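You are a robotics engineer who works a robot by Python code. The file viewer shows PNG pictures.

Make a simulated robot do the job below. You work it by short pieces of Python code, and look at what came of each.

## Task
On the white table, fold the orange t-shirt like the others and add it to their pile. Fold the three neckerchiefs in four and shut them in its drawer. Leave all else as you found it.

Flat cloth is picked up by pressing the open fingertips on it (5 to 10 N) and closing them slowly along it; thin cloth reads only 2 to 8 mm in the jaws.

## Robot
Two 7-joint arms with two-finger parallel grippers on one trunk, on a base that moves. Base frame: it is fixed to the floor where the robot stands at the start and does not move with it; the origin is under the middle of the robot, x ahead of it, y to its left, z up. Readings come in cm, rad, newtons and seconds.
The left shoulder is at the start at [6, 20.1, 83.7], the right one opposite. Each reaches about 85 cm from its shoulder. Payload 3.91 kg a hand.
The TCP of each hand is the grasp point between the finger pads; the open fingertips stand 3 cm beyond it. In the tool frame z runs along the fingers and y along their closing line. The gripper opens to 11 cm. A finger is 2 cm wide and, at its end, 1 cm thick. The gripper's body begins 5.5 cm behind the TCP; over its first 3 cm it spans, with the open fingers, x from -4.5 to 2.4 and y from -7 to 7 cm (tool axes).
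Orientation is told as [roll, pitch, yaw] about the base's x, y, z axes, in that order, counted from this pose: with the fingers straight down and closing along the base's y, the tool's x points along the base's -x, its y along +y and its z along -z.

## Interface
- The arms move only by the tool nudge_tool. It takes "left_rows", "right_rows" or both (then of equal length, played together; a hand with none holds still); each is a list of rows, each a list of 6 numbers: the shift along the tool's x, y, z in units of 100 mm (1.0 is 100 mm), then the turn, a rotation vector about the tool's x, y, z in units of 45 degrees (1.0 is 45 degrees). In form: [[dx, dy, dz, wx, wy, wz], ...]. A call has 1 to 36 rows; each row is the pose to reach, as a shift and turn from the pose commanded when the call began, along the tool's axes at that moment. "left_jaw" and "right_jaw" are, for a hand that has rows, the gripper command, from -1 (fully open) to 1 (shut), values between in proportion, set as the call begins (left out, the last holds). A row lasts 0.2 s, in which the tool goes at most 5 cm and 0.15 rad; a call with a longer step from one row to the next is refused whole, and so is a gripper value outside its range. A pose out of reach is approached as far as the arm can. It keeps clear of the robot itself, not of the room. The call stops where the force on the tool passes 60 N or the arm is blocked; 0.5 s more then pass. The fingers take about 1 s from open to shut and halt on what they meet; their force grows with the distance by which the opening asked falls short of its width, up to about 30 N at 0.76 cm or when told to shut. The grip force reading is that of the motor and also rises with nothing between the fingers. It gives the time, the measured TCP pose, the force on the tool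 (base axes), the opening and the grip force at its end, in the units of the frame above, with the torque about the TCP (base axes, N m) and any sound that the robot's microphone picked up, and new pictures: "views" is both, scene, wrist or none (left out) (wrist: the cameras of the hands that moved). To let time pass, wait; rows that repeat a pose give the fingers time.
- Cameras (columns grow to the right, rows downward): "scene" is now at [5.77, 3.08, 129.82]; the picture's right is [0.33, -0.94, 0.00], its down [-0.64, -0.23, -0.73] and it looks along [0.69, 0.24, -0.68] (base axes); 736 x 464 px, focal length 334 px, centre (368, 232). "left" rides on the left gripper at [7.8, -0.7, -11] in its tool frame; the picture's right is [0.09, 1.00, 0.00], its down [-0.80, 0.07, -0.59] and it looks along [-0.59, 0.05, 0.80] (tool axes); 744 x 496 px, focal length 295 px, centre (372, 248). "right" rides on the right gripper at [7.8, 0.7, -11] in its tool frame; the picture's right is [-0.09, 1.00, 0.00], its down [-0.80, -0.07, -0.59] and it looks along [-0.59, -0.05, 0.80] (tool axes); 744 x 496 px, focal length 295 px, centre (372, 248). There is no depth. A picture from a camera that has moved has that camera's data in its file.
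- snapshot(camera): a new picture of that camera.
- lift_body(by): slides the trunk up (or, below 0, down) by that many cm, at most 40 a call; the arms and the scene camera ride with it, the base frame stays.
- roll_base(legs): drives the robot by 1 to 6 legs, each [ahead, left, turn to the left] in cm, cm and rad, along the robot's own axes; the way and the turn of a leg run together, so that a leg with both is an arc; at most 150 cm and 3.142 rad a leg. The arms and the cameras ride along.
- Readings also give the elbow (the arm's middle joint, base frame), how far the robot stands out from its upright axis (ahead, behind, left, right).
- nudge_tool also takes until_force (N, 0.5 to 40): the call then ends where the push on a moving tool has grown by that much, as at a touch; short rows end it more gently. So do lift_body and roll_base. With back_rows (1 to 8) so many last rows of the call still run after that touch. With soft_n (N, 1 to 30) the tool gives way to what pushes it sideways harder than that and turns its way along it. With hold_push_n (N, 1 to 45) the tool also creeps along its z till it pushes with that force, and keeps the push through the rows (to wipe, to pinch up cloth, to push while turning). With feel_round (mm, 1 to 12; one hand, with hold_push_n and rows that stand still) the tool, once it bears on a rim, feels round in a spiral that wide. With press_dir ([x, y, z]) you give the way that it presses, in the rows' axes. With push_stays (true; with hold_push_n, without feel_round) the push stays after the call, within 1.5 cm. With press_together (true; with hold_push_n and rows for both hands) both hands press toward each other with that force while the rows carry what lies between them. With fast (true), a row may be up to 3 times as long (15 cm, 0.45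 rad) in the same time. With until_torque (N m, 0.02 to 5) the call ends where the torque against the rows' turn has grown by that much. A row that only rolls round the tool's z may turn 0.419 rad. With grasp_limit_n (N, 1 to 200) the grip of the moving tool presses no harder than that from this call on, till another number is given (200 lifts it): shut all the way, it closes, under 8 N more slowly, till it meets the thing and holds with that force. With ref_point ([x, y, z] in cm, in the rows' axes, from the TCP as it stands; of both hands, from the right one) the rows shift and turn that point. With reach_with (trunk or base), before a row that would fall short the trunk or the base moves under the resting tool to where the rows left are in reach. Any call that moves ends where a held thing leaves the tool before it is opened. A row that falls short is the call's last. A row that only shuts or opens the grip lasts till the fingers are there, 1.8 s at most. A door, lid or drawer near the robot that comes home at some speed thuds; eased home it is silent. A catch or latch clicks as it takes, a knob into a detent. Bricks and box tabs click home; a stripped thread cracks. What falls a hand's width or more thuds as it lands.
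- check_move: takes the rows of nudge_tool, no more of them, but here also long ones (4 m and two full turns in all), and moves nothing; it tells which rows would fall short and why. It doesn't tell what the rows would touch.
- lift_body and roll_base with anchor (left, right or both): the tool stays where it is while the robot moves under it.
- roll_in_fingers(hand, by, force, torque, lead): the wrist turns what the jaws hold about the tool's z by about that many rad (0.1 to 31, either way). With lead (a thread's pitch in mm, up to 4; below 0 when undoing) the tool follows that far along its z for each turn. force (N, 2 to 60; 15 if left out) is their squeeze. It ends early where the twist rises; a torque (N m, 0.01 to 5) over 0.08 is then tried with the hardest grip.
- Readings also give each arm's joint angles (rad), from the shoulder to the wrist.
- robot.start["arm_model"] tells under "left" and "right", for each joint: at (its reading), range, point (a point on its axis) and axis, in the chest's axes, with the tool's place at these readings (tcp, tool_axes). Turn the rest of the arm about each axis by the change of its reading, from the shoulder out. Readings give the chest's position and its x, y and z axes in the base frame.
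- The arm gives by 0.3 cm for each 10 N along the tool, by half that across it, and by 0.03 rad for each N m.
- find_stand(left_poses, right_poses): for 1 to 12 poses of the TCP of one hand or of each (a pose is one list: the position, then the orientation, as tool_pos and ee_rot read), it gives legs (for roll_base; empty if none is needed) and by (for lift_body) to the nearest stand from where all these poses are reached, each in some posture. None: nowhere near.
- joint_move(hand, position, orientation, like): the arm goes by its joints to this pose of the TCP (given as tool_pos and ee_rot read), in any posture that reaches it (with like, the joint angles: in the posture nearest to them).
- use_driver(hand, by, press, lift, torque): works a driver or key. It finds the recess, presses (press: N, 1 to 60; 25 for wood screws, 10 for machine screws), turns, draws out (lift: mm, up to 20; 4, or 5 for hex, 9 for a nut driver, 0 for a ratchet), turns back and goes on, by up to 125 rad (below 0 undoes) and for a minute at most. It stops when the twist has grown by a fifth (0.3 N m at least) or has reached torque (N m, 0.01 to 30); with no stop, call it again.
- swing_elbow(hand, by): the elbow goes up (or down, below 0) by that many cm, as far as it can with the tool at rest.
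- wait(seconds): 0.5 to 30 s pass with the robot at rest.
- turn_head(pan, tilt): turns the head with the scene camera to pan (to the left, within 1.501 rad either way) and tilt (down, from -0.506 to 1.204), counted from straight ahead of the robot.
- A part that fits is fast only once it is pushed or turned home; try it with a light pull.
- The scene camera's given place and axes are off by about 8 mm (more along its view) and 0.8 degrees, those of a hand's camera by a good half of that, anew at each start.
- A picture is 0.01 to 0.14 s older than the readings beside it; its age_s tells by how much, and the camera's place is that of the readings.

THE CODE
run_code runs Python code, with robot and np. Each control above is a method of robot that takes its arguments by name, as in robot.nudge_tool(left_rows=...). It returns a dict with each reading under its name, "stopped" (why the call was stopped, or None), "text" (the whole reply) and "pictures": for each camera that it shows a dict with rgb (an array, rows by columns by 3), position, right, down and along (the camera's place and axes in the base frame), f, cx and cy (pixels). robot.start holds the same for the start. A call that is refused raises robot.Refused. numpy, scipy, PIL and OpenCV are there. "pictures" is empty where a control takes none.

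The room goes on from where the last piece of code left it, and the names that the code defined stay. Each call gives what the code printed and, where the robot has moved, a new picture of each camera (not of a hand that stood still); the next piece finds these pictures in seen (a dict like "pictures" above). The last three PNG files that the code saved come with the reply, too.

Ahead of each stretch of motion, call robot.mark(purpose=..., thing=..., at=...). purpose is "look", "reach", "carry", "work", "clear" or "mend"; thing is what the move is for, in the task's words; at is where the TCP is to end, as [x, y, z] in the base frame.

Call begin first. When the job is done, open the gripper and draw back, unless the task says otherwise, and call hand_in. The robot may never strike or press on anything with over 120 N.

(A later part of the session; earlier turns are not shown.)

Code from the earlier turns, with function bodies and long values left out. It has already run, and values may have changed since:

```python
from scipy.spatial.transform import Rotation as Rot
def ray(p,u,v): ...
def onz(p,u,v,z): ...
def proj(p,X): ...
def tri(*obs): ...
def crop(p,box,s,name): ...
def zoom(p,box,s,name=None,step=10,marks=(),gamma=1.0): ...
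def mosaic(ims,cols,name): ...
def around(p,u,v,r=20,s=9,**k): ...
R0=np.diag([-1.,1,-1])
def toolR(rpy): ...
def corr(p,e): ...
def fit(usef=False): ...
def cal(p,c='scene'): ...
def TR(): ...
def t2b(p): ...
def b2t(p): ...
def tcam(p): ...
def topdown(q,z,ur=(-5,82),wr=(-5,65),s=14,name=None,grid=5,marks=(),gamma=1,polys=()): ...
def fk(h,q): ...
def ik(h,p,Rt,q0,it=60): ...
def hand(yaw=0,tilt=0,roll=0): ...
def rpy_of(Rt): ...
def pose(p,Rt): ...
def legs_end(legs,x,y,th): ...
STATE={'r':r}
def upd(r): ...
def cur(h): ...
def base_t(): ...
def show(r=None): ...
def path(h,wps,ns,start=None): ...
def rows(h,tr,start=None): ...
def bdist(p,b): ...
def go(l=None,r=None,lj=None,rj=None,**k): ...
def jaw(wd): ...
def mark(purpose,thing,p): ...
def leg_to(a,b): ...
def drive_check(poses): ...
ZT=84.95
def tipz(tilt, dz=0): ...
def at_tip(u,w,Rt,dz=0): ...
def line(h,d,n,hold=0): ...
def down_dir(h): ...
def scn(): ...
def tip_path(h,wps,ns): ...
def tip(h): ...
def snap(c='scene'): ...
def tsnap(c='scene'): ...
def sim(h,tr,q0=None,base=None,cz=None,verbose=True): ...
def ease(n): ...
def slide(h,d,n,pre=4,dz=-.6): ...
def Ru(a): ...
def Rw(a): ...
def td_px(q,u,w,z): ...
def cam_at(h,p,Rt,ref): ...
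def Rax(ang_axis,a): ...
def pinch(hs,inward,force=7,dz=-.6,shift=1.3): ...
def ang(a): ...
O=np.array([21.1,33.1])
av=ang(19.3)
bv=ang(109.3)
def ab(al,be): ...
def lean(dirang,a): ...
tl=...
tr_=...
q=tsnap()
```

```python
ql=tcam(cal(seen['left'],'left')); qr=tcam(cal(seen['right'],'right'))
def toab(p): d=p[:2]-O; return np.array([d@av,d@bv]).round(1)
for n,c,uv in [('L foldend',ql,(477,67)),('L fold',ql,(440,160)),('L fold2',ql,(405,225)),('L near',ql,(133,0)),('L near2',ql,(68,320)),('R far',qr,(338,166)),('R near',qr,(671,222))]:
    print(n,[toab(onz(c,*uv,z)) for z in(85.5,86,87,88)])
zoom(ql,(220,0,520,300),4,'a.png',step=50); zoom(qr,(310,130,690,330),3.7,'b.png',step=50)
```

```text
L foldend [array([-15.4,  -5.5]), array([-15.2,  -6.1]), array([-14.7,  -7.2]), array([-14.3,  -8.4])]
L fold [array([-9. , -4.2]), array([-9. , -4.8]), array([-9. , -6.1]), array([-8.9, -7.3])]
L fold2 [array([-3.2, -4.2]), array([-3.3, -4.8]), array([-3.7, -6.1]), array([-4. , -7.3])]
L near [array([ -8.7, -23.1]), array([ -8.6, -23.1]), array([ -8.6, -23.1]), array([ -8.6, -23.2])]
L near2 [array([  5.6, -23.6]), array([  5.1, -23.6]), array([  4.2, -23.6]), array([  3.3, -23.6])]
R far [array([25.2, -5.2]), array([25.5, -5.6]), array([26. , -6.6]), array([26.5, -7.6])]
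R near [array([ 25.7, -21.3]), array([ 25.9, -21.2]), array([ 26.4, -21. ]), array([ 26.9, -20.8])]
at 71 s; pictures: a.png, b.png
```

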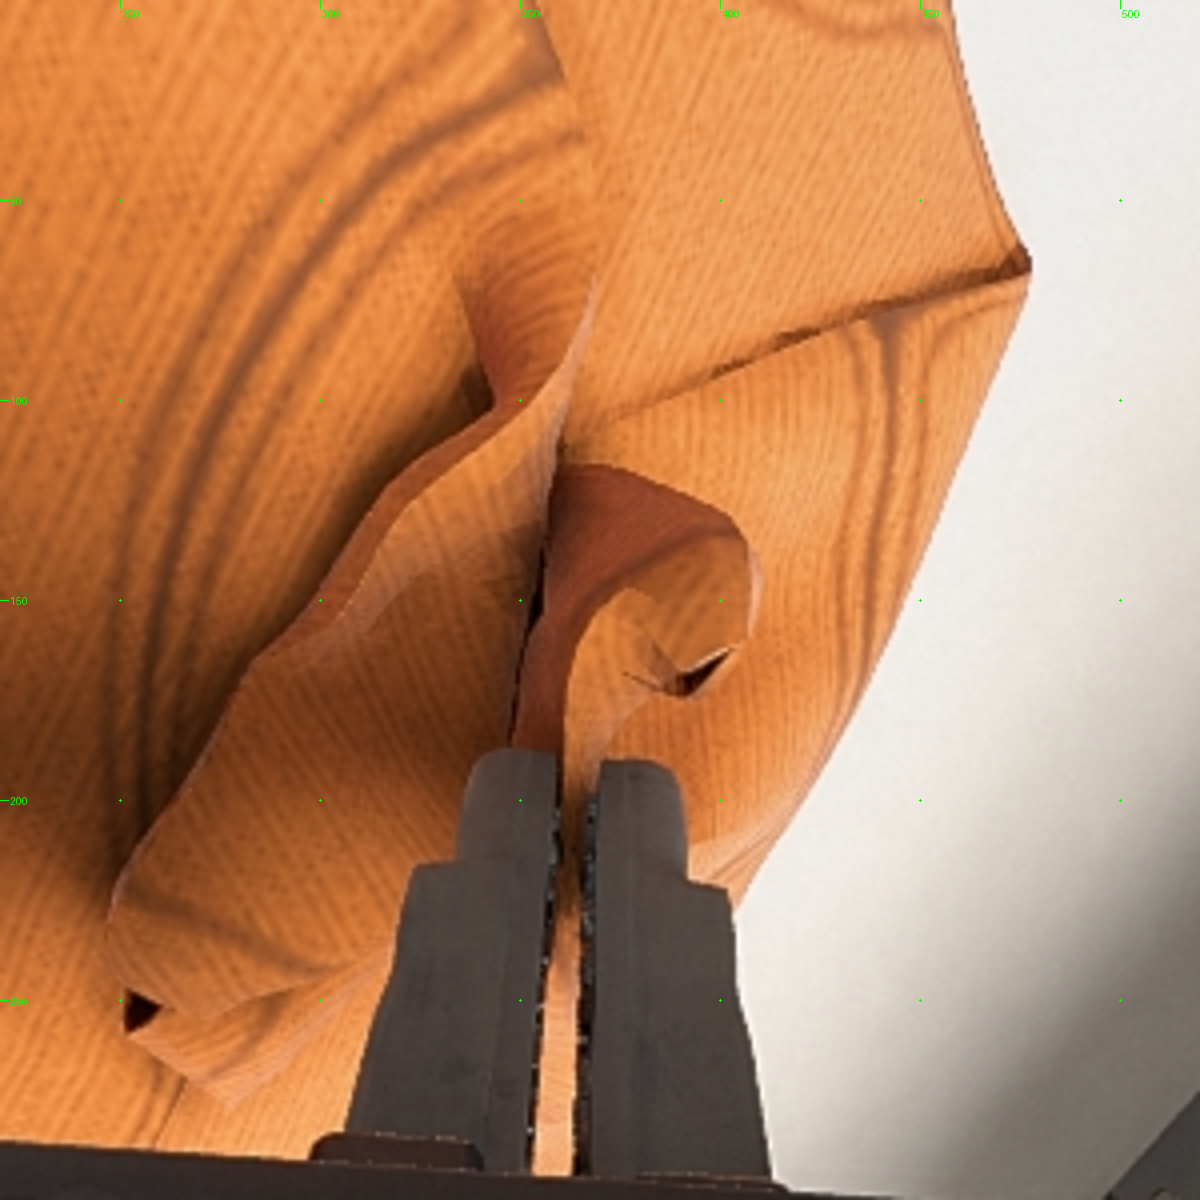

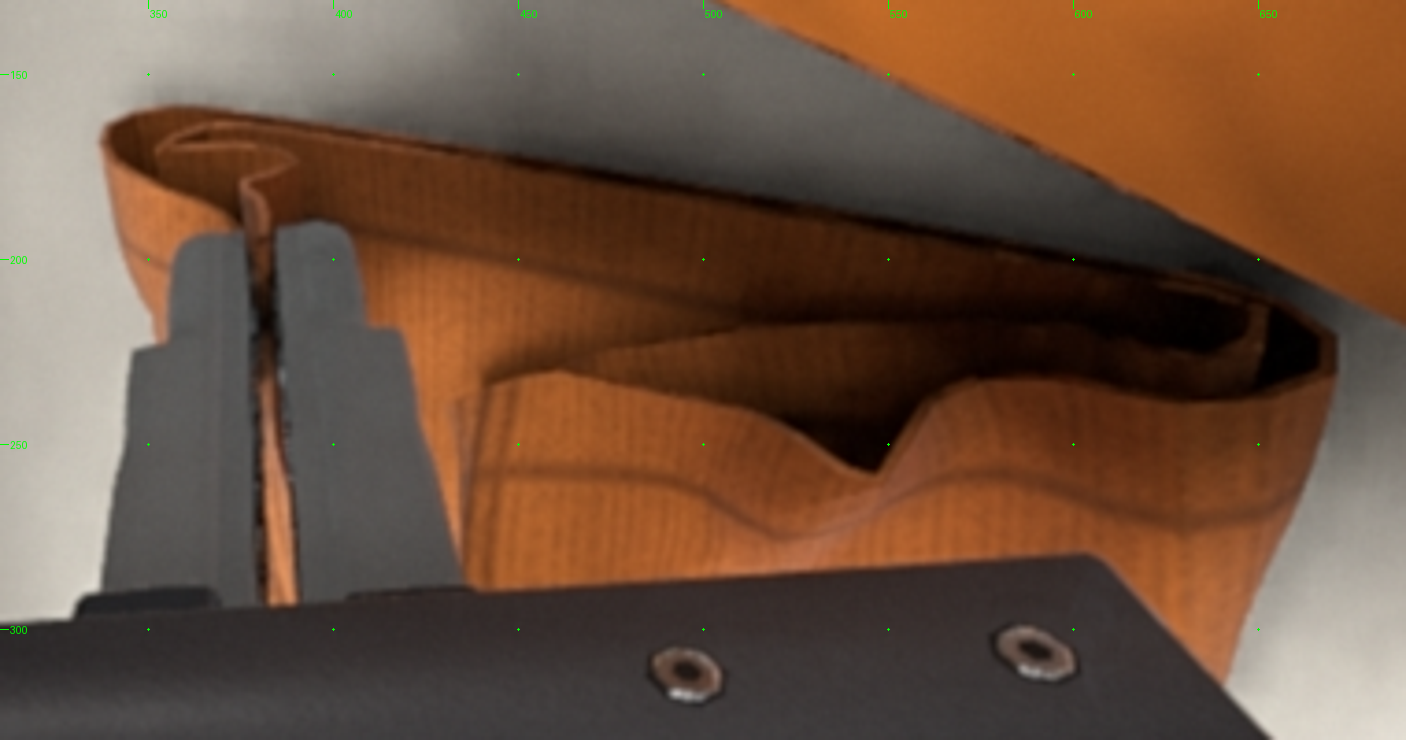

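```python
RL_=lean(135,44)@hand(-45); RR_=lean(110,42)@hand(110)
tl=tip_path('left',[(*ab(-5.0,-16.3),3.9,RL_)],[4]); tr_=tip_path('right',[(*ab(24.4,-12.4),2.9,RR_)],[4])
sim('left',tl);sim('right',tr_)
mark('work','orange t-shirt: fold the far side in',tl[-1][0])
res=go(tl,tr_)
ql=tsnap('left'); qr=tsnap('right')
zoom(ql,(220,0,520,300),4,'a.png',step=50); zoom(qr,(280,100,690,330),3.5,'b.png',step=50)
```

```text
left ikerr 0.00 reach 34..36 dq 0.07 j6 1.17..1.23 {} q [-0.79  0.56  0.03  2.06 -1.13  1.23  0.74]
right ikerr 0.00 reach 35..38 dq 0.05 j6 0.13..0.29 {} q [-0.02  0.35  0.02  2.01 -0.55  0.13 -1.49]
left [23.28 14.64 91.05] ytr [-45.2  -0.   43.8] F [-0.  -0.3  0. ] jaw 0.33 16.0 elb [ 13.  -6. 127.] q [-0.78  0.55  0.03  2.06 -1.13  1.23  0.74]
right [48.9  27.52 90.07] ytr [110.2  -0.  -41.9] F [-0.5  0.7  0. ] jaw 0.26 16.7 elb [ 62.  -8. 126.] q [-0.03  0.34  0.01  2.02 -0.56  0.13 -1.48]
>> left joints allow a turn about the tool's z of: [3.84, -2.618]
>> right joints allow a turn about the tool's z of: [6.283, -2.094]
t 72.7 base [ 30.988 -24.506   1.562] chest z 95.69
at 73 s; pictures: scene, right, left, a.png, b.png
```

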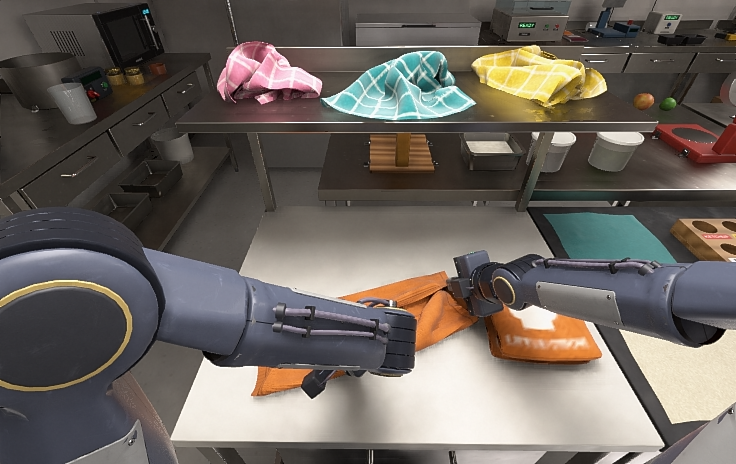

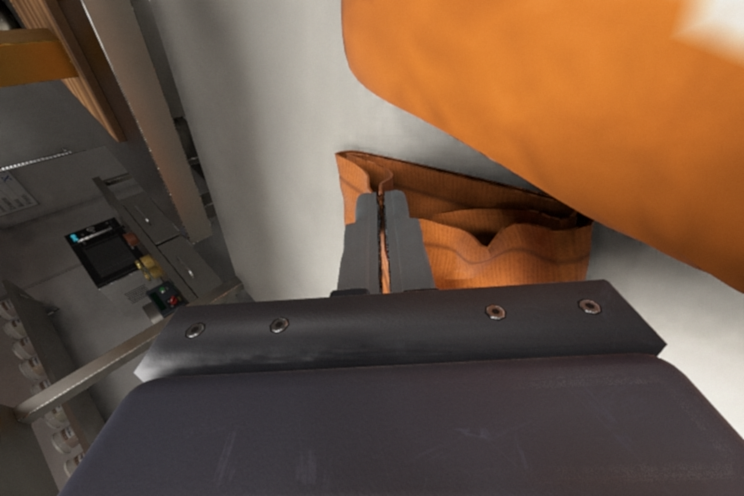

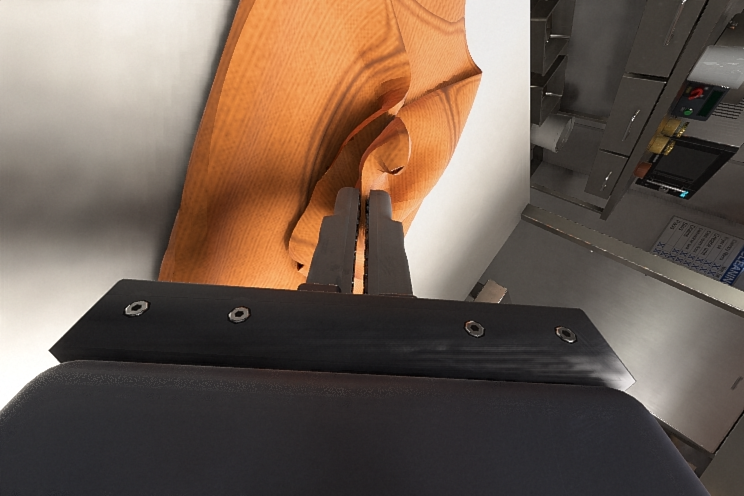

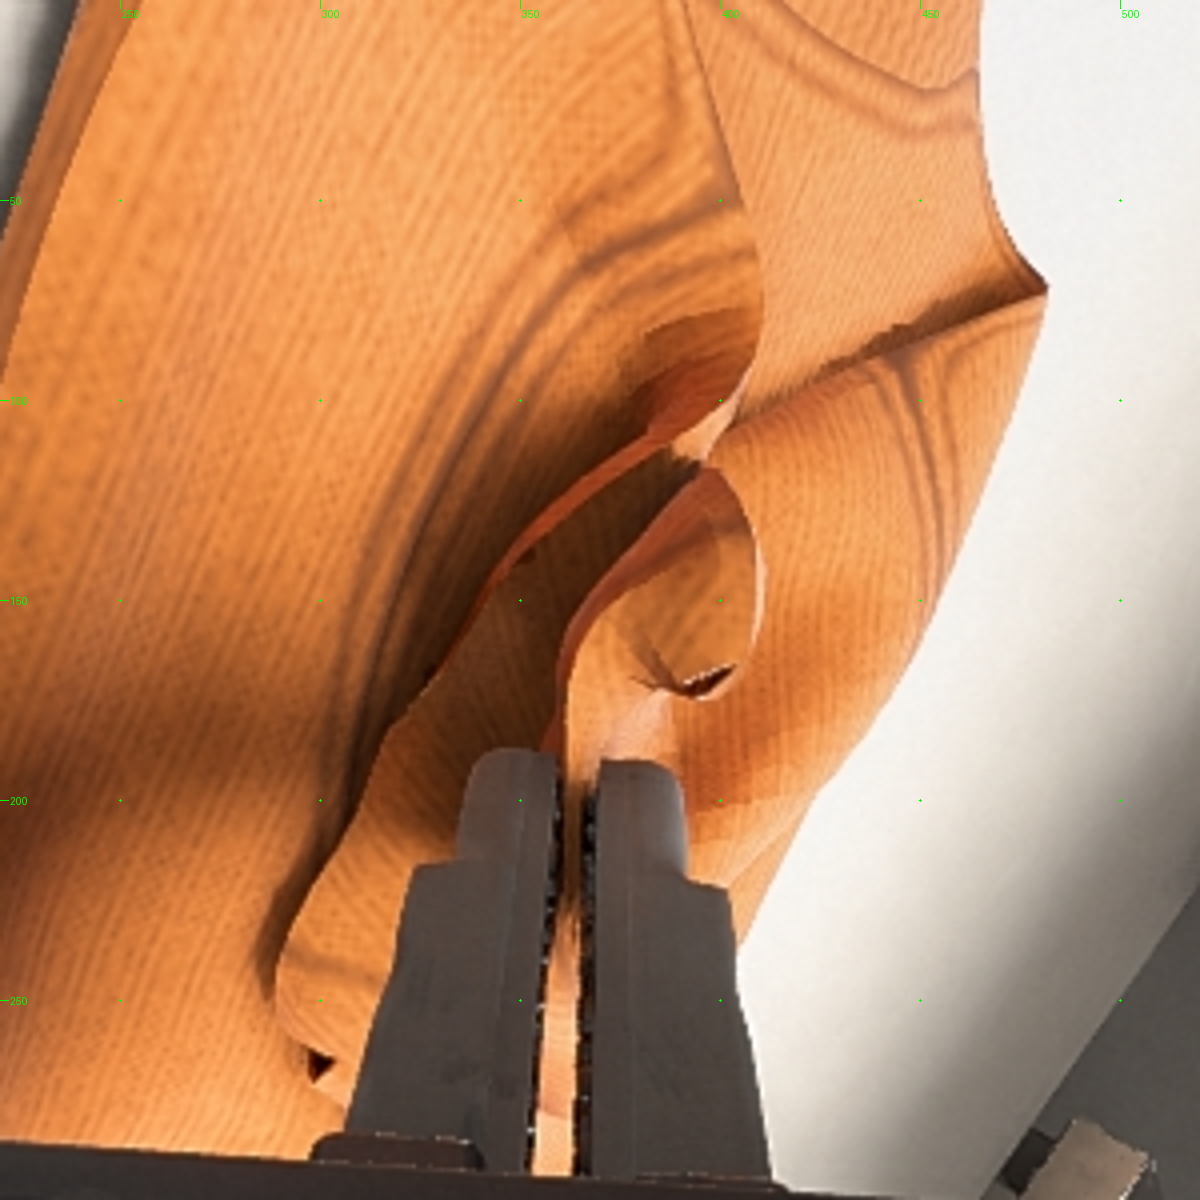

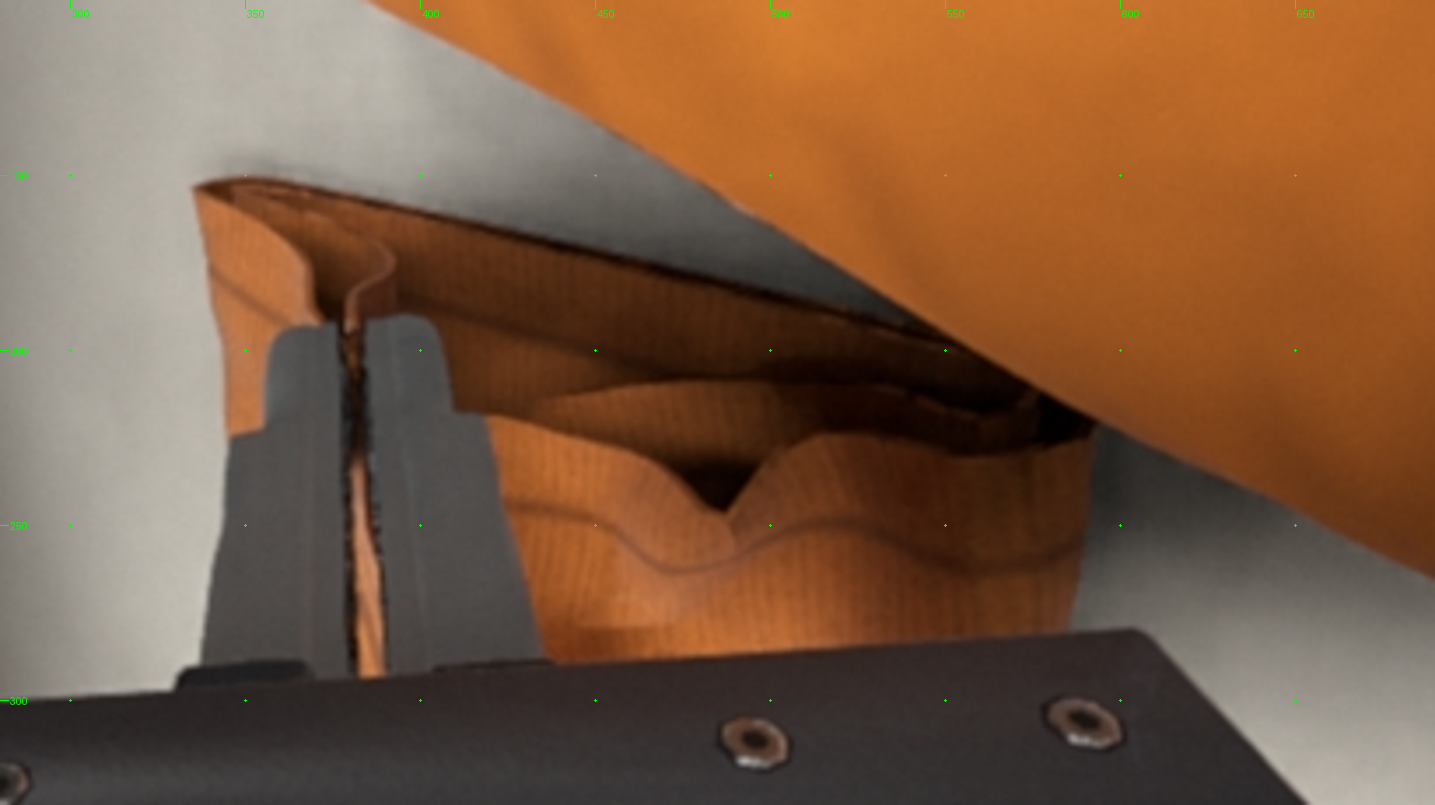

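```python
for n,c,uv in [('L foldend',ql,(482,72)),('L fold',ql,(450,162)),('L fold2',ql,(405,235)),('R far',qr,(335,153)),('R near',qr,(593,223))]:
    print(n,[toab(onz(c,*uv,z)) for z in(85.5,86,86.5,87)])
```

```text
L foldend [array([-16.1,  -5.2]), array([-15.8,  -6.1]), array([-15.4,  -7. ]), array([-15.1,  -7.9])]
L fold [array([-9.4, -3.5]), array([-9.3, -4.4]), array([-9.2, -5.4]), array([-9.1, -6.3])]
L fold2 [array([-2. , -5.2]), array([-2.2, -6. ]), array([-2.4, -6.9]), array([-2.6, -7.8])]
R far [array([25.5, -6.4]), array([25.8, -7. ]), array([26.1, -7.6]), array([26.3, -8.2])]
R near [array([ 25.4, -21.3]), array([ 25.6, -21.3]), array([ 25.9, -21.3]), array([ 26.2, -21.3])]
at 73 s; pictures: none, as the robot has not moved
```

```python
t0=tip('left');t1=tip('right')
tl=tip_path('left',[(*t0[:2],t0[2],RL_),(*(t0[:2]+2.6*ang(-50)),t0[2]+1.2,RL_),(*(t0[:2]+[1,-4]),t0[2]+6,lean(135,28)@hand(-45)),(2,10,14,hand(-40,8))],[2,2,3,6])
tr_=tip_path('right',[(*t1[:2],t1[2],RR_),(*(t1[:2]+2.6*ang(-70)),t1[2]+1.3,RR_),(*(t1[:2]+[1.5,-3]),t1[2]+5,lean(110,25)@hand(110)),(53,24,10,hand(110))],[2,2,3,6])
sim('left',tl);sim('right',tr_);print(robot.check_move(left_rows=rows('left',tl),right_rows=rows('right',tr_))['text'])
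mark('clear','orange t-shirt: let go of the far side',tr_[-1][0])
res=go(tl,tr_,lj=jaw(2.6),rj=jaw(2.6))
q=tsnap(); topdown(q,86,ur=(-3,60),wr=(-2,50),s=20,name='b.png',polys=[[ab(-15,-6.3),ab(27,-7.8)]])
```

```text
left ikerr 0.00 reach 34..39 dq 0.25 j6 1.23..1.32 {} q [-0.26 -0.15 -0.28  1.87 -0.31  1.32 -0.66]
right ikerr 0.00 reach 33..49 dq 0.20 j6 0.13..1.37 {} q [-0.01  0.42  0.2   1.46 -0.43  1.37 -1.63]
every row is in reach
Traceback (most recent call last):
  File "code54", line 7, in <module>
    res=go(tl,tr_,lj=jaw(2.6),rj=jaw(2.6))
  File "code12", line 57, in go
    res=upd(robot.nudge_tool(**a,**k)); show(res); return res
            ~~~~~~~~~~~~~~~~^^^^^^^^^
Refused: row 12 steps farther than a row can; nothing moved
at 73 s; pictures: scene
```

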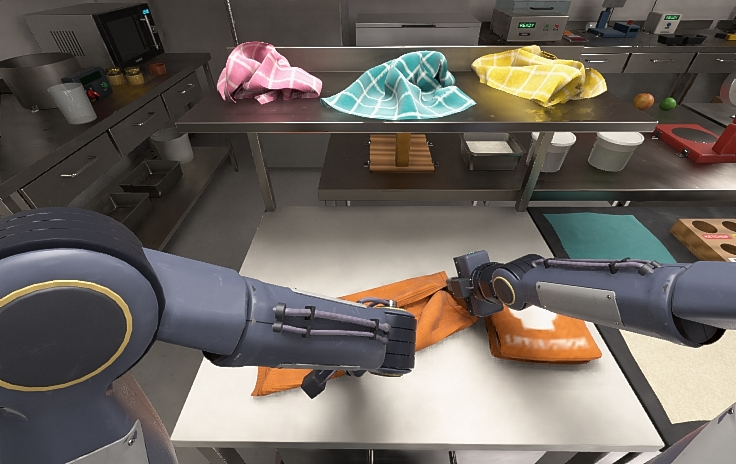

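```python
def subdiv(trs,lim=4.7,rl=0.142):
    hs=[h for h in trs if trs[h] is not None]; out={h:[] for h in hs}; prev={h:cur(h) for h in hs}
    for i in range(len(trs[hs[0]])):
        n=1
        for h in hs:
            p,Rt=trs[h][i]; n=max(n,int(np.ceil(max(np.linalg.norm(p-prev[h][0])/lim,Rot.from_matrix(prev[h][1].T@Rt).magnitude()/rl)-1e-9)))
        for h in hs:
            p,Rt=trs[h][i]; p0,Ra=prev[h]; rv=Rot.from_matrix(Ra.T@Rt).as_rotvec()
            out[h]+=[(p0+(p-p0)*k/n,Ra@Rot.from_rotvec(rv*k/n).as_matrix()) for k in range(1,n+1)]; prev[h]=(p,Rt)
    return out
def go(l=None,r=None,lj=None,rj=None,quiet=False,**k):
    t=subdiv({'left':l,'right':r},*((14,.43) if k.get('fast') else ())); a={h+'_rows':rows(h,t[h]) for h in t}
    if lj is not None: a['left_jaw']=lj
    if rj is not None: a['right_jaw']=rj
    res=upd(robot.nudge_tool(**a,**k))
    if not quiet or res.get('stopped'): show(res)
    return res
def show(r=None):
    r=r or STATE['r']
    if r.get('stopped'): print('STOPPED:',r['stopped'])
    for h in('left','right'):
        p=b2t(r[h+'_tool_pos']);Rt=TR().T@toolR(r[h+'_ee_rot'])
        e=Rot.from_matrix(Rot.from_euler('z',-np.pi/2).as_matrix()@Rt@R0.T).as_euler('ZYX',degrees=True)*[1,-1,1]
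        print(h,'tip',(p+Rt@[0,0,3.]-[0,0,ZT]).round(2),'ytr',e.round(0),'F',(TR().T@np.array(r[h+'_wrist_force'])).round(1),'jaw',r[h+'_gripper_width'],r[h+'_finger_force'],'elb',b2t(r[h+'_elbow']).round(0),'q',np.round(r[h+'_joint angles'],2))
    known=('time_s','left_','right_','trunk travel','robot x','stands out','chest','head pan','left joints allow','right joints allow')
    for ln in r['text'].split('\n'):
        if not ln.startswith(known): print('>>',ln)
    print('t',r['time_s'],'base',np.round(base_t(),3),'chest z',r['chest position'][2])
def chk(l=None,r=None):
    t=subdiv({'left':l,'right':r})
    for h in t: sim(h,t[h])
    print(len(list(t.values())[0]),'rows;',robot.check_move(**{h+'_rows':rows(h,t[h]) for h in t})['text'])
res=go(tl,tr_,lj=jaw(2.6),rj=jaw(2.6))
q=tsnap(); topdown(q,86,ur=(-3,60),wr=(-2,50),s=20,name='b.png',polys=[[ab(-15,-6.3),ab(27,-7.8)]])
```

```text
left tip [ 1.98  9.86 13.97] ytr [-40.   8.   0.] F [-0.2 -0.1 -0.2] jaw 2.55 0.1 elb [ -2. -24. 126.] q [-0.28 -0.16 -0.29  1.87 -0.31  1.32 -0.66]
right tip [52.98 23.98 10.  ] ytr [110.  -0.  -0.] F [ 0.3 -0.  -0.1] jaw 2.55 0.0 elb [ 62.  -6. 125.] q [-0.04  0.4   0.17  1.48 -0.42  1.35 -1.63]
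t 76.3 base [ 30.988 -24.506   1.562] chest z 95.69
at 76 s; pictures: scene, right, left, b.png
```

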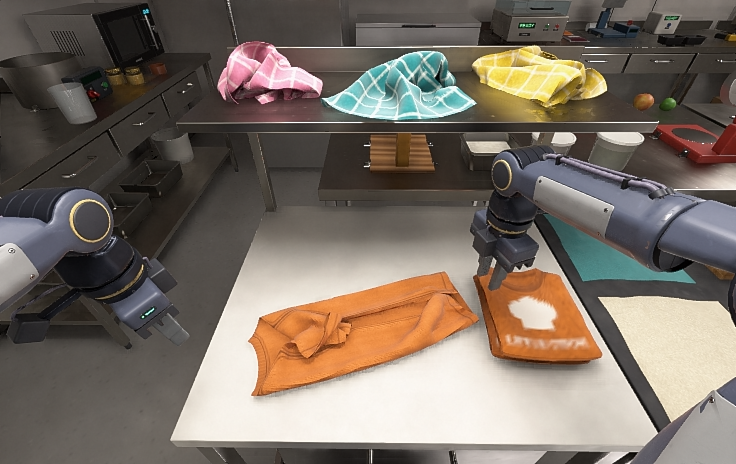

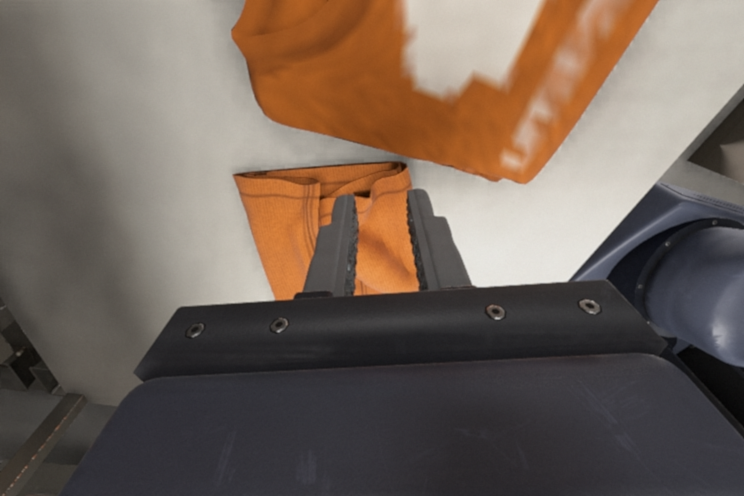

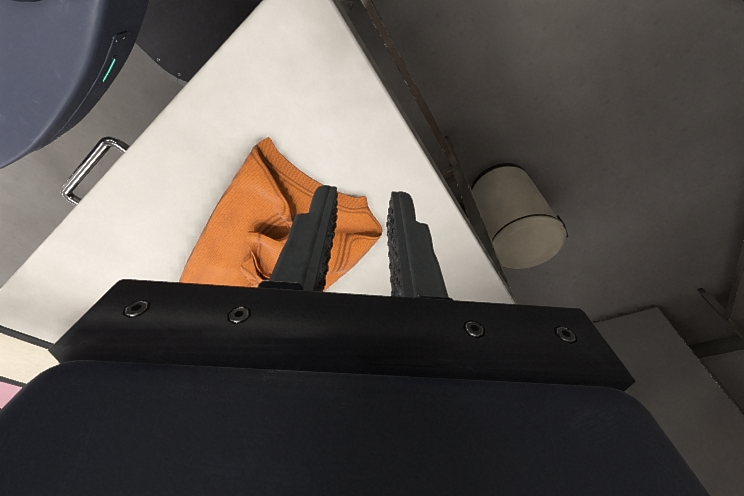

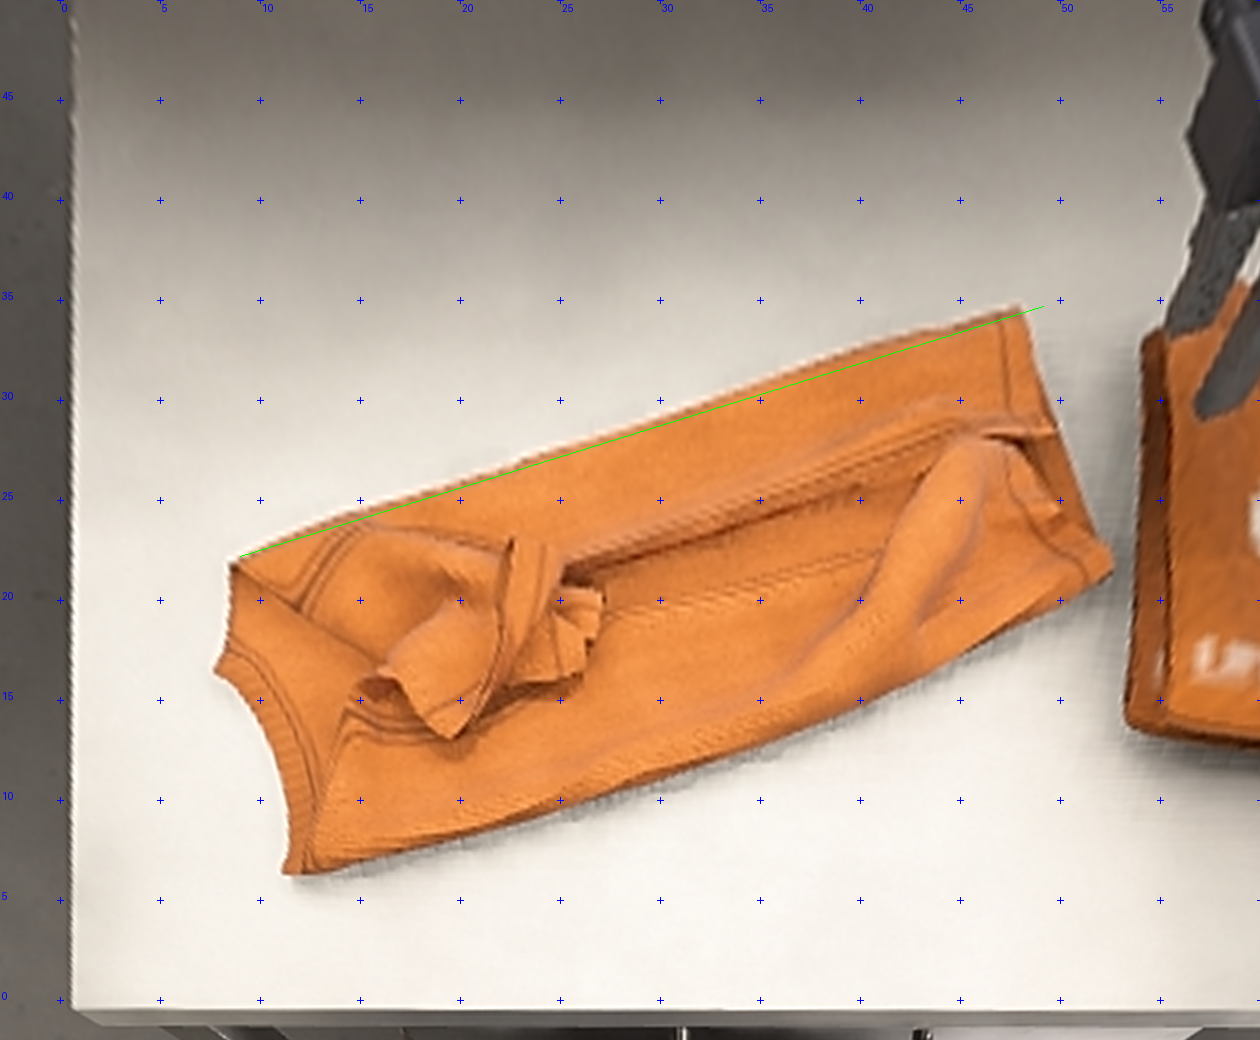

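```python
ql=tcam(cal(seen['left'],'left')); q=scn()
zoom(q,(260,295,370,375),12,'a.png',step=10); zoom(ql,(190,170,350,295),8,'b.png',step=20)
```

```text
at 76 s; pictures: a.png, b.png
```

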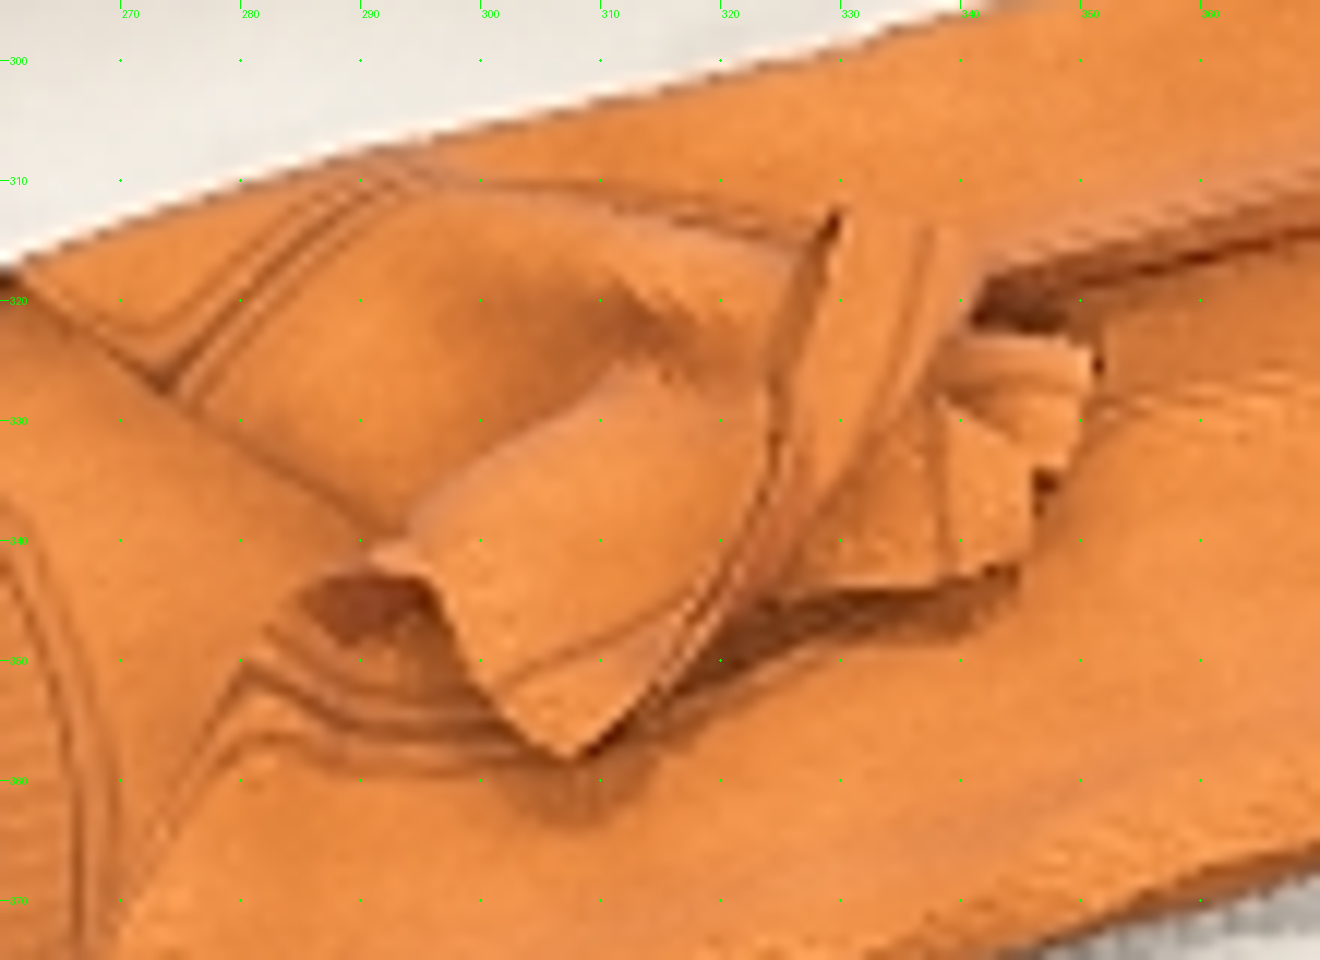

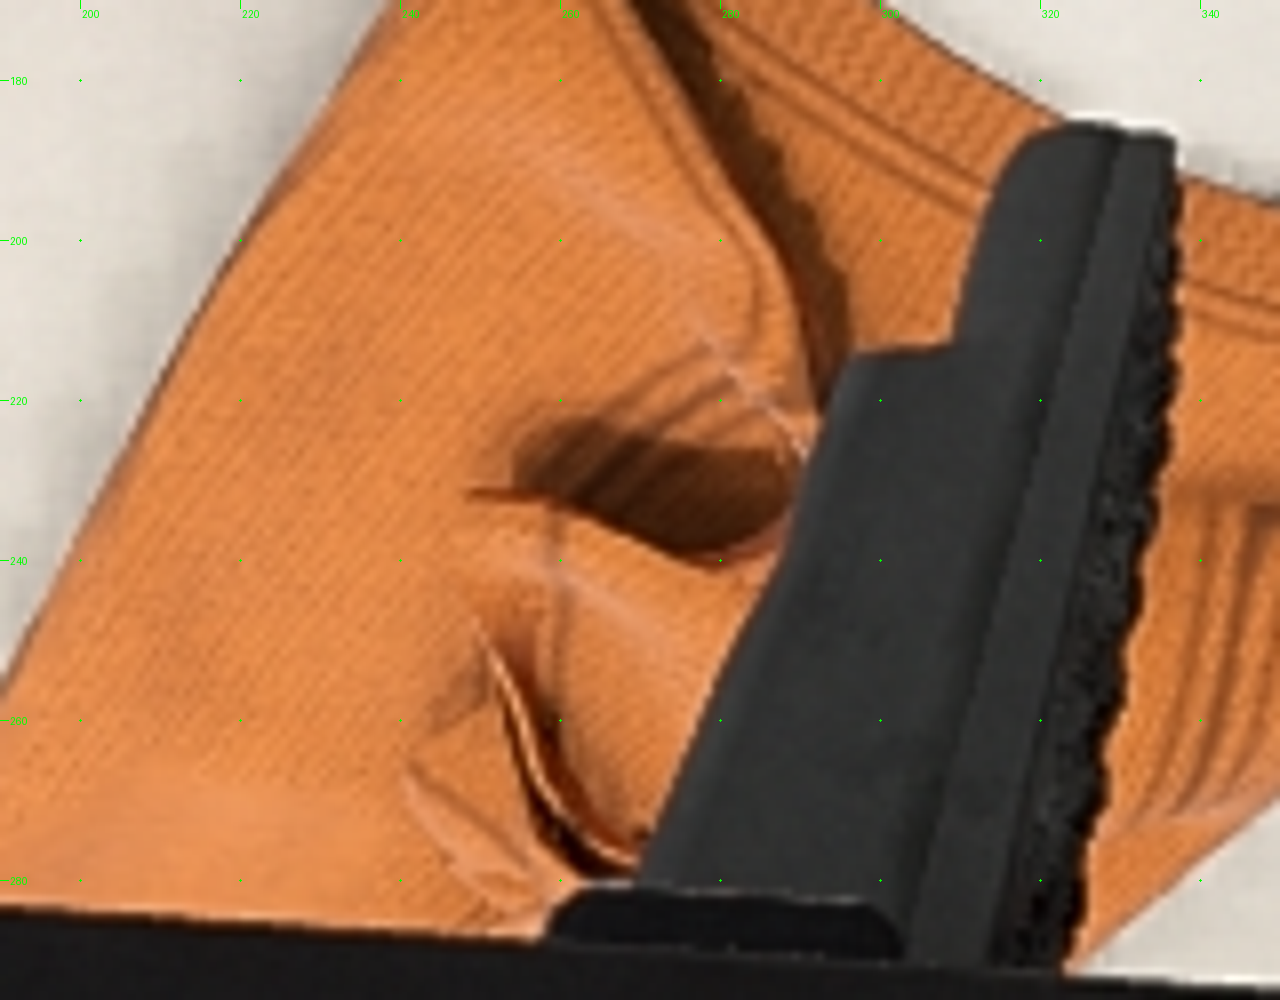

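```python
print(tri((q,307.5,358),(ql,248.5,231.5)))
print(tri((q,296,343),(ql,280,241)))
print(tri((q,320,344),(ql,256,265)))
for z in (87,88,89,90): print(z,onz(q,324.5,330,z).round(1),proj(ql,onz(q,324.5,330,z)).round(0),onz(q,330,313,z).round(1),proj(ql,onz(q,330,313,z)).round(0))
```

```text
(array([19.821, 12.336, 87.423]), [array([ 0. , -0.2]), array([-0.2, -0.3])])
(array([17.424, 14.882, 88.095]), [array([ 0. , -0.2]), array([-0.2, -0.3])])
(array([21.861, 15.103, 88.538]), [array([ 0.3, -3.5]), array([-2.8, -4.6])])
87 [22.1 18.3 87. ] [276. 267.] [22.8 22.2 87. ] [295. 285.]
88 [22.3 17.6 88. ] [269. 270.] [23.  21.5 88. ] [288. 289.]
89 [22.5 17.  89. ] [261. 274.] [23.1 20.8 89. ] [282. 292.]
90 [22.6 16.3 90. ] [254. 278.] [23.3 20.1 90. ] [274. 297.]
at 76 s; pictures: none, as the robot has not moved
```

```python
def arm_spheres(h,q,p,Rt,base=None,cz=None):
    r=STATE['r']; bu,bw,bth=base or base_t(); cz=cz or r['chest position'][2]
    Rb=Rot.from_euler('z',bth).as_matrix(); pts=fk(h,q)[2]@Rb.T+[bu,bw,cz]; sg=-1 if h=='left' else 1
    s=[('sh',pts[1],6.5),('wr',pts[5],4.8),('el',pts[3],6.5)]+[('fo',pts[3]+(pts[5]-pts[3])*k,5) for k in(.2,.4,.6,.8)]+[('up',pts[1]+(pts[3]-pts[1])*k,5.5) for k in(.3,.5,.7)]
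    s+=[('fl',p+Rt@[0,0,-14],4.2),('cam',p+Rt@[8.3,.7*sg,-11.5],2.5)]+[('bo',p+Rt@[x,y,z],1.5) for x in(-3,1) for y in(-5.6,-2,2,5.6) for z in(-7,-10)]+[('fi',p+Rt@[0,0,z],1.6) for z in(2,-1,-4)]
    return s
def sim2(l,r,ql=None,qr=None,base=None,cz=None):
    ql=np.array(STATE['r']['left_joint angles']) if ql is None else ql; qr=np.array(STATE['r']['right_joint angles']) if qr is None else qr
    sim('left',l,ql,base,cz);sim('right',r,qr,base,cz); w=(99,);j7=[]
    for i,(a,b) in enumerate(zip(l,r)):
        ql=sim('left',[a],ql,base,cz,False);qr=sim('right',[b],qr,base,cz,False); j7.append((ql[6],qr[6]))
        for n1,c1,r1 in arm_spheres('left',ql,*a,base,cz):
            for n2,c2,r2 in arm_spheres('right',qr,*b,base,cz):
                d=np.linalg.norm(c1-c2)-r1-r2
                if d<w[0]: w=(round(float(d),1),n1,n2,i)
    print('arms',w,'j7',np.min(j7,0).round(2),np.max(j7,0).round(2)); return ql,qr
def HF(la,lb): return lean(19.3,la)@lean(109.3,lb)@hand(-160.7)   # far hand, camera on the far side
def HN(la,lb): return lean(19.3,la)@lean(109.3,lb)@hand(19.3)
def tp(al,be,z,Rt): return (*ab(al,be),z,Rt)
pre_l=tip_path('left',[(22,20,13,lean(109,8)@hand(-100)),tp(23,-9.8,5.5,HF(0,10)),tp(24.2,-9.9,2.2,HF(-2,8))],[7,8,3])
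pre_r=tip_path('right',[(53,21,9,lean(109,15)@hand(60)),tp(24,-18.4,6,HN(0,30)),tp(24.15,-17.6,2.6,HN(-2,30))],[7,8,3])
ql_,qr_=sim2(pre_l,pre_r)
def mk(start,wps,ns): return path('left',[(np.array([u,w,ZT+z])-Rt@[0,0,3.0],Rt) for u,w,z,Rt in wps],ns,start=start)
fl=mk(pre_l[-1],[tp(18,-10,9,HF(5,14)),tp(5,-10,16,HF(15,10)),tp(-7,-10,12,HF(28,-2)),tp(-14.7,-10,4.8,HF(38,-10))],[4,5,4,4])
fr=mk(pre_r[-1],[tp(18,-17.8,9,HN(5,36)),tp(5,-17.8,16,HN(15,32)),tp(-7,-17.8,12,HN(28,20)),tp(-14.7,-17.8,4.8,HN(38,13))],[4,5,4,4])
sim2(fl,fr,ql_,qr_)
chk(pre_l,pre_r)
```

```text
left ikerr 0.00 reach 39..63 dq 0.15 j6 1.28..1.52 {'shelf': (2.6, 'wrist', 13)} q [-0.66  1.3   0.18  0.55 -0.57  1.52 -2.  ]
right ikerr 0.00 reach 35..47 dq 0.13 j6 0.41..1.30 {} q [-0.07  0.26 -0.03  2.02 -0.32  0.41 -0.11]
arms (2.7, 'bo', 'bo', 17) j7 [-2.   -1.52] [-0.7  -0.04]
left ikerr 0.00 reach 41..61 dq 0.38 j6 1.07..1.45 {'shelf': (2.3, 'cam', 7)} q [ 0.97  0.45  0.91  1.77 -0.02  1.08 -2.97]
right ikerr 0.00 reach 33..55 dq 0.16 j6 0.41..1.65 {} q [-1.15  1.14  0.08  1.12 -0.77  1.65  0.96]
arms (0.6, 'fo', 'wr', 14) j7 [-2.97  0.01] [-1.9   0.96]
left ikerr 0.00 reach 39..63 dq 0.15 j6 1.28..1.52 {'shelf': (2.6, 'wrist', 20)} q [-0.66  1.3   0.18  0.55 -0.57  1.52 -2.  ]
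right ikerr 0.00 reach 35..48 dq 0.11 j6 0.41..1.33 {} q [-0.07  0.26 -0.03  2.02 -0.32  0.41 -0.11]
25 rows; every row is in reach
at 76 s; pictures: scene
```

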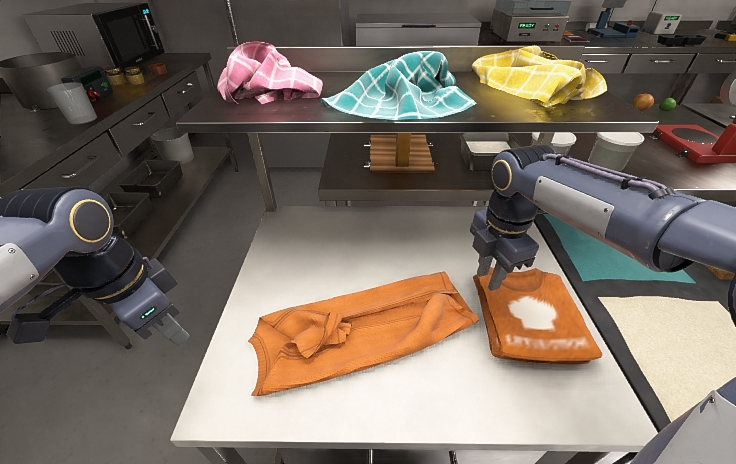

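```python
f1l=mk(pre_l[-1],[tp(20,-10,8,HF(4,13)),tp(13,-10,14,HF(12,12))],[4,4]); f1r=mk(pre_r[-1],[tp(20,-17.8,8,HN(4,35)),tp(13,-17.8,14,HN(12,34))],[4,4])
a_,b_=sim2(f1l,f1r,ql_,qr_)
sh=np.r_[-16*av,0]; bs=base_t(); bs2=(bs[0]+sh[0],bs[1]+sh[1],bs[2])
f2l=mk((f1l[-1][0]+sh,f1l[-1][1]),[tp(-9,-10,10.5,HF(26,4)),tp(-14.7,-10,4.8,HF(38,-4))],[4,4]); f2r=mk((f1r[-1][0]+sh,f1r[-1][1]),[tp(-9,-17.8,10.5,HN(26,27)),tp(-14.7,-17.8,4.8,HN(38,20))],[4,4])
sim2(f2l,f2r,a_,b_,base=bs2)
mark('reach','orange t-shirt: hem',pre_r[-1][0])
res=go(pre_l,pre_r,lj=jaw(4.2),rj=jaw(4.2))
```

```text
left ikerr 0.00 reach 53..61 dq 0.11 j6 1.21..1.46 {'shelf': (2.9, 'cam', 7)} q [-0.5   0.67  0.23  1.24 -0.52  1.21 -1.96]
right ikerr 0.00 reach 33..36 dq 0.12 j6 0.41..0.82 {} q [-0.65  0.15 -0.02  1.97 -0.84  0.82  0.64]
arms (2.6, 'bo', 'bo', 3) j7 [-1.98 -0.02] [-1.92  0.64]
left ikerr 0.00 reach 41..51 dq 0.13 j6 0.74..1.13 {} q [ 0.28  0.5   0.52  1.77  0.05  0.74 -2.72]
right ikerr 0.00 reach 36..42 dq 0.09 j6 0.89..1.29 {} q [-0.98  0.77  0.02  1.73 -0.98  1.29  1.03]
arms (2.8, 'bo', 'bo', 0) j7 [-2.72  0.72] [-2.    1.03]
left tip [47.23 31.78  2.14] ytr [-161.   -8.   -2.] F [-0.2 -0.1  0. ] jaw 4.25 0.0 elb [ 26.   7. 112.] q [-0.66  1.27  0.17  0.59 -0.57  1.5  -2.  ]
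right tip [49.67 24.54  2.59] ytr [18. 30.  2.] F [-0.7  0.6  0.2] jaw 4.14 0.0 elb [ 62. -10. 127.] q [-0.08  0.25 -0.03  2.02 -0.34  0.41 -0.07]
t 82.5 base [ 30.988 -24.506   1.562] chest z 95.64
at 82 s; pictures: scene, right, left
```

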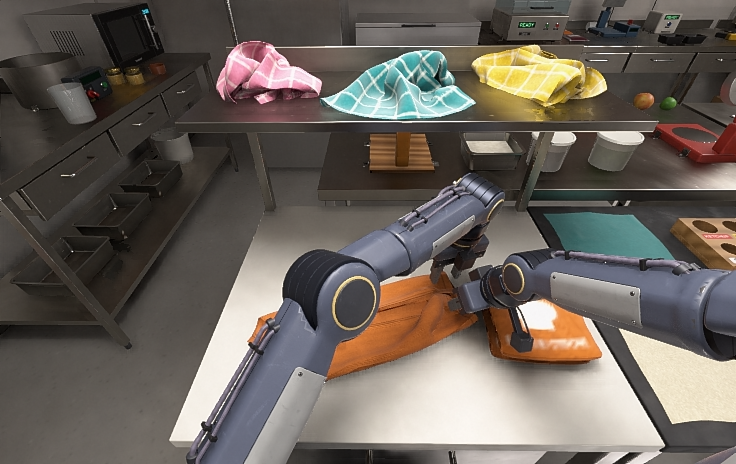

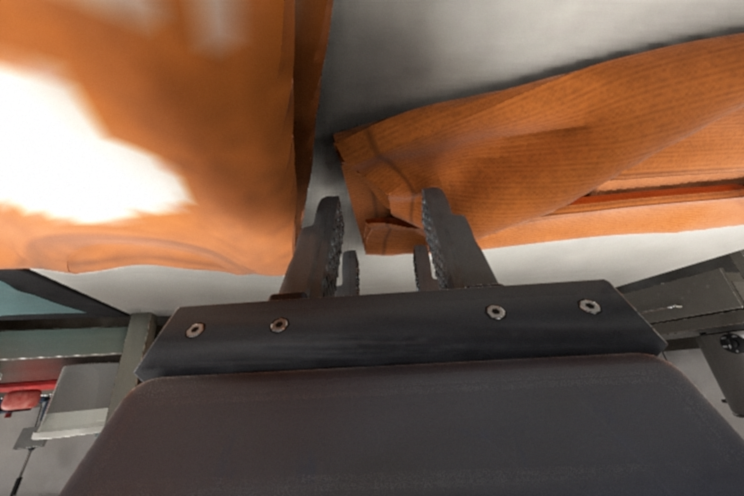

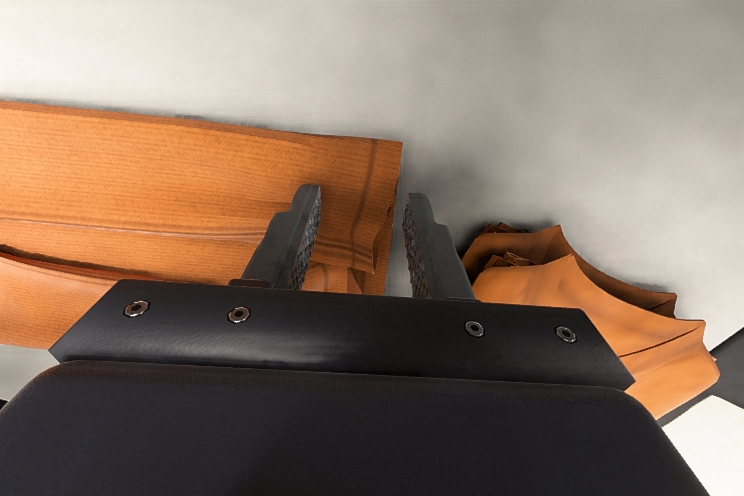

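```python
ql=tcam(cal(seen['left'],'left')); qr=tcam(cal(seen['right'],'right'))
for n,c,uv in [('L end',ql,(403,142)),('L base',ql,(394,220)),('L base2',ql,(384,290)),('L flap corner',ql,(374,273)),('R end',qr,(334,136)),('R base',qr,(352,200)),('R base2',qr,(366,252))]:
    print(n,[toab(onz(c,*uv,z)) for z in(85.2,86,87)])
print(toab(tip('left')),toab(tip('right')))
zoom(qr,(290,110,480,300),6,'a.png',step=20)
```

```text
L end [array([26. , -6.9]), array([26. , -6.8]), array([25.9, -6.6])]
L base [array([ 26.1, -11.3]), array([ 26., -11.]), array([ 25.9, -10.6])]
L base2 [array([ 26.1, -16.5]), array([ 26. , -15.9]), array([ 25.9, -15.2])]
L flap corner [array([ 25.3, -15.2]), array([ 25.2, -14.7]), array([ 25.2, -14. ])]
R end [array([ 26.1, -20.5]), array([ 25.9, -21.3]), array([ 25.8, -22.3])]
R base [array([ 26. , -14.9]), array([ 25.9, -16.1]), array([ 25.7, -17.6])]
R base2 [array([26. , -6.1]), array([25.9, -8. ]), array([ 25.7, -10.3])]
[24.2 -9.9] [ 24.1 -17.5]
at 82 s; pictures: a.png
```

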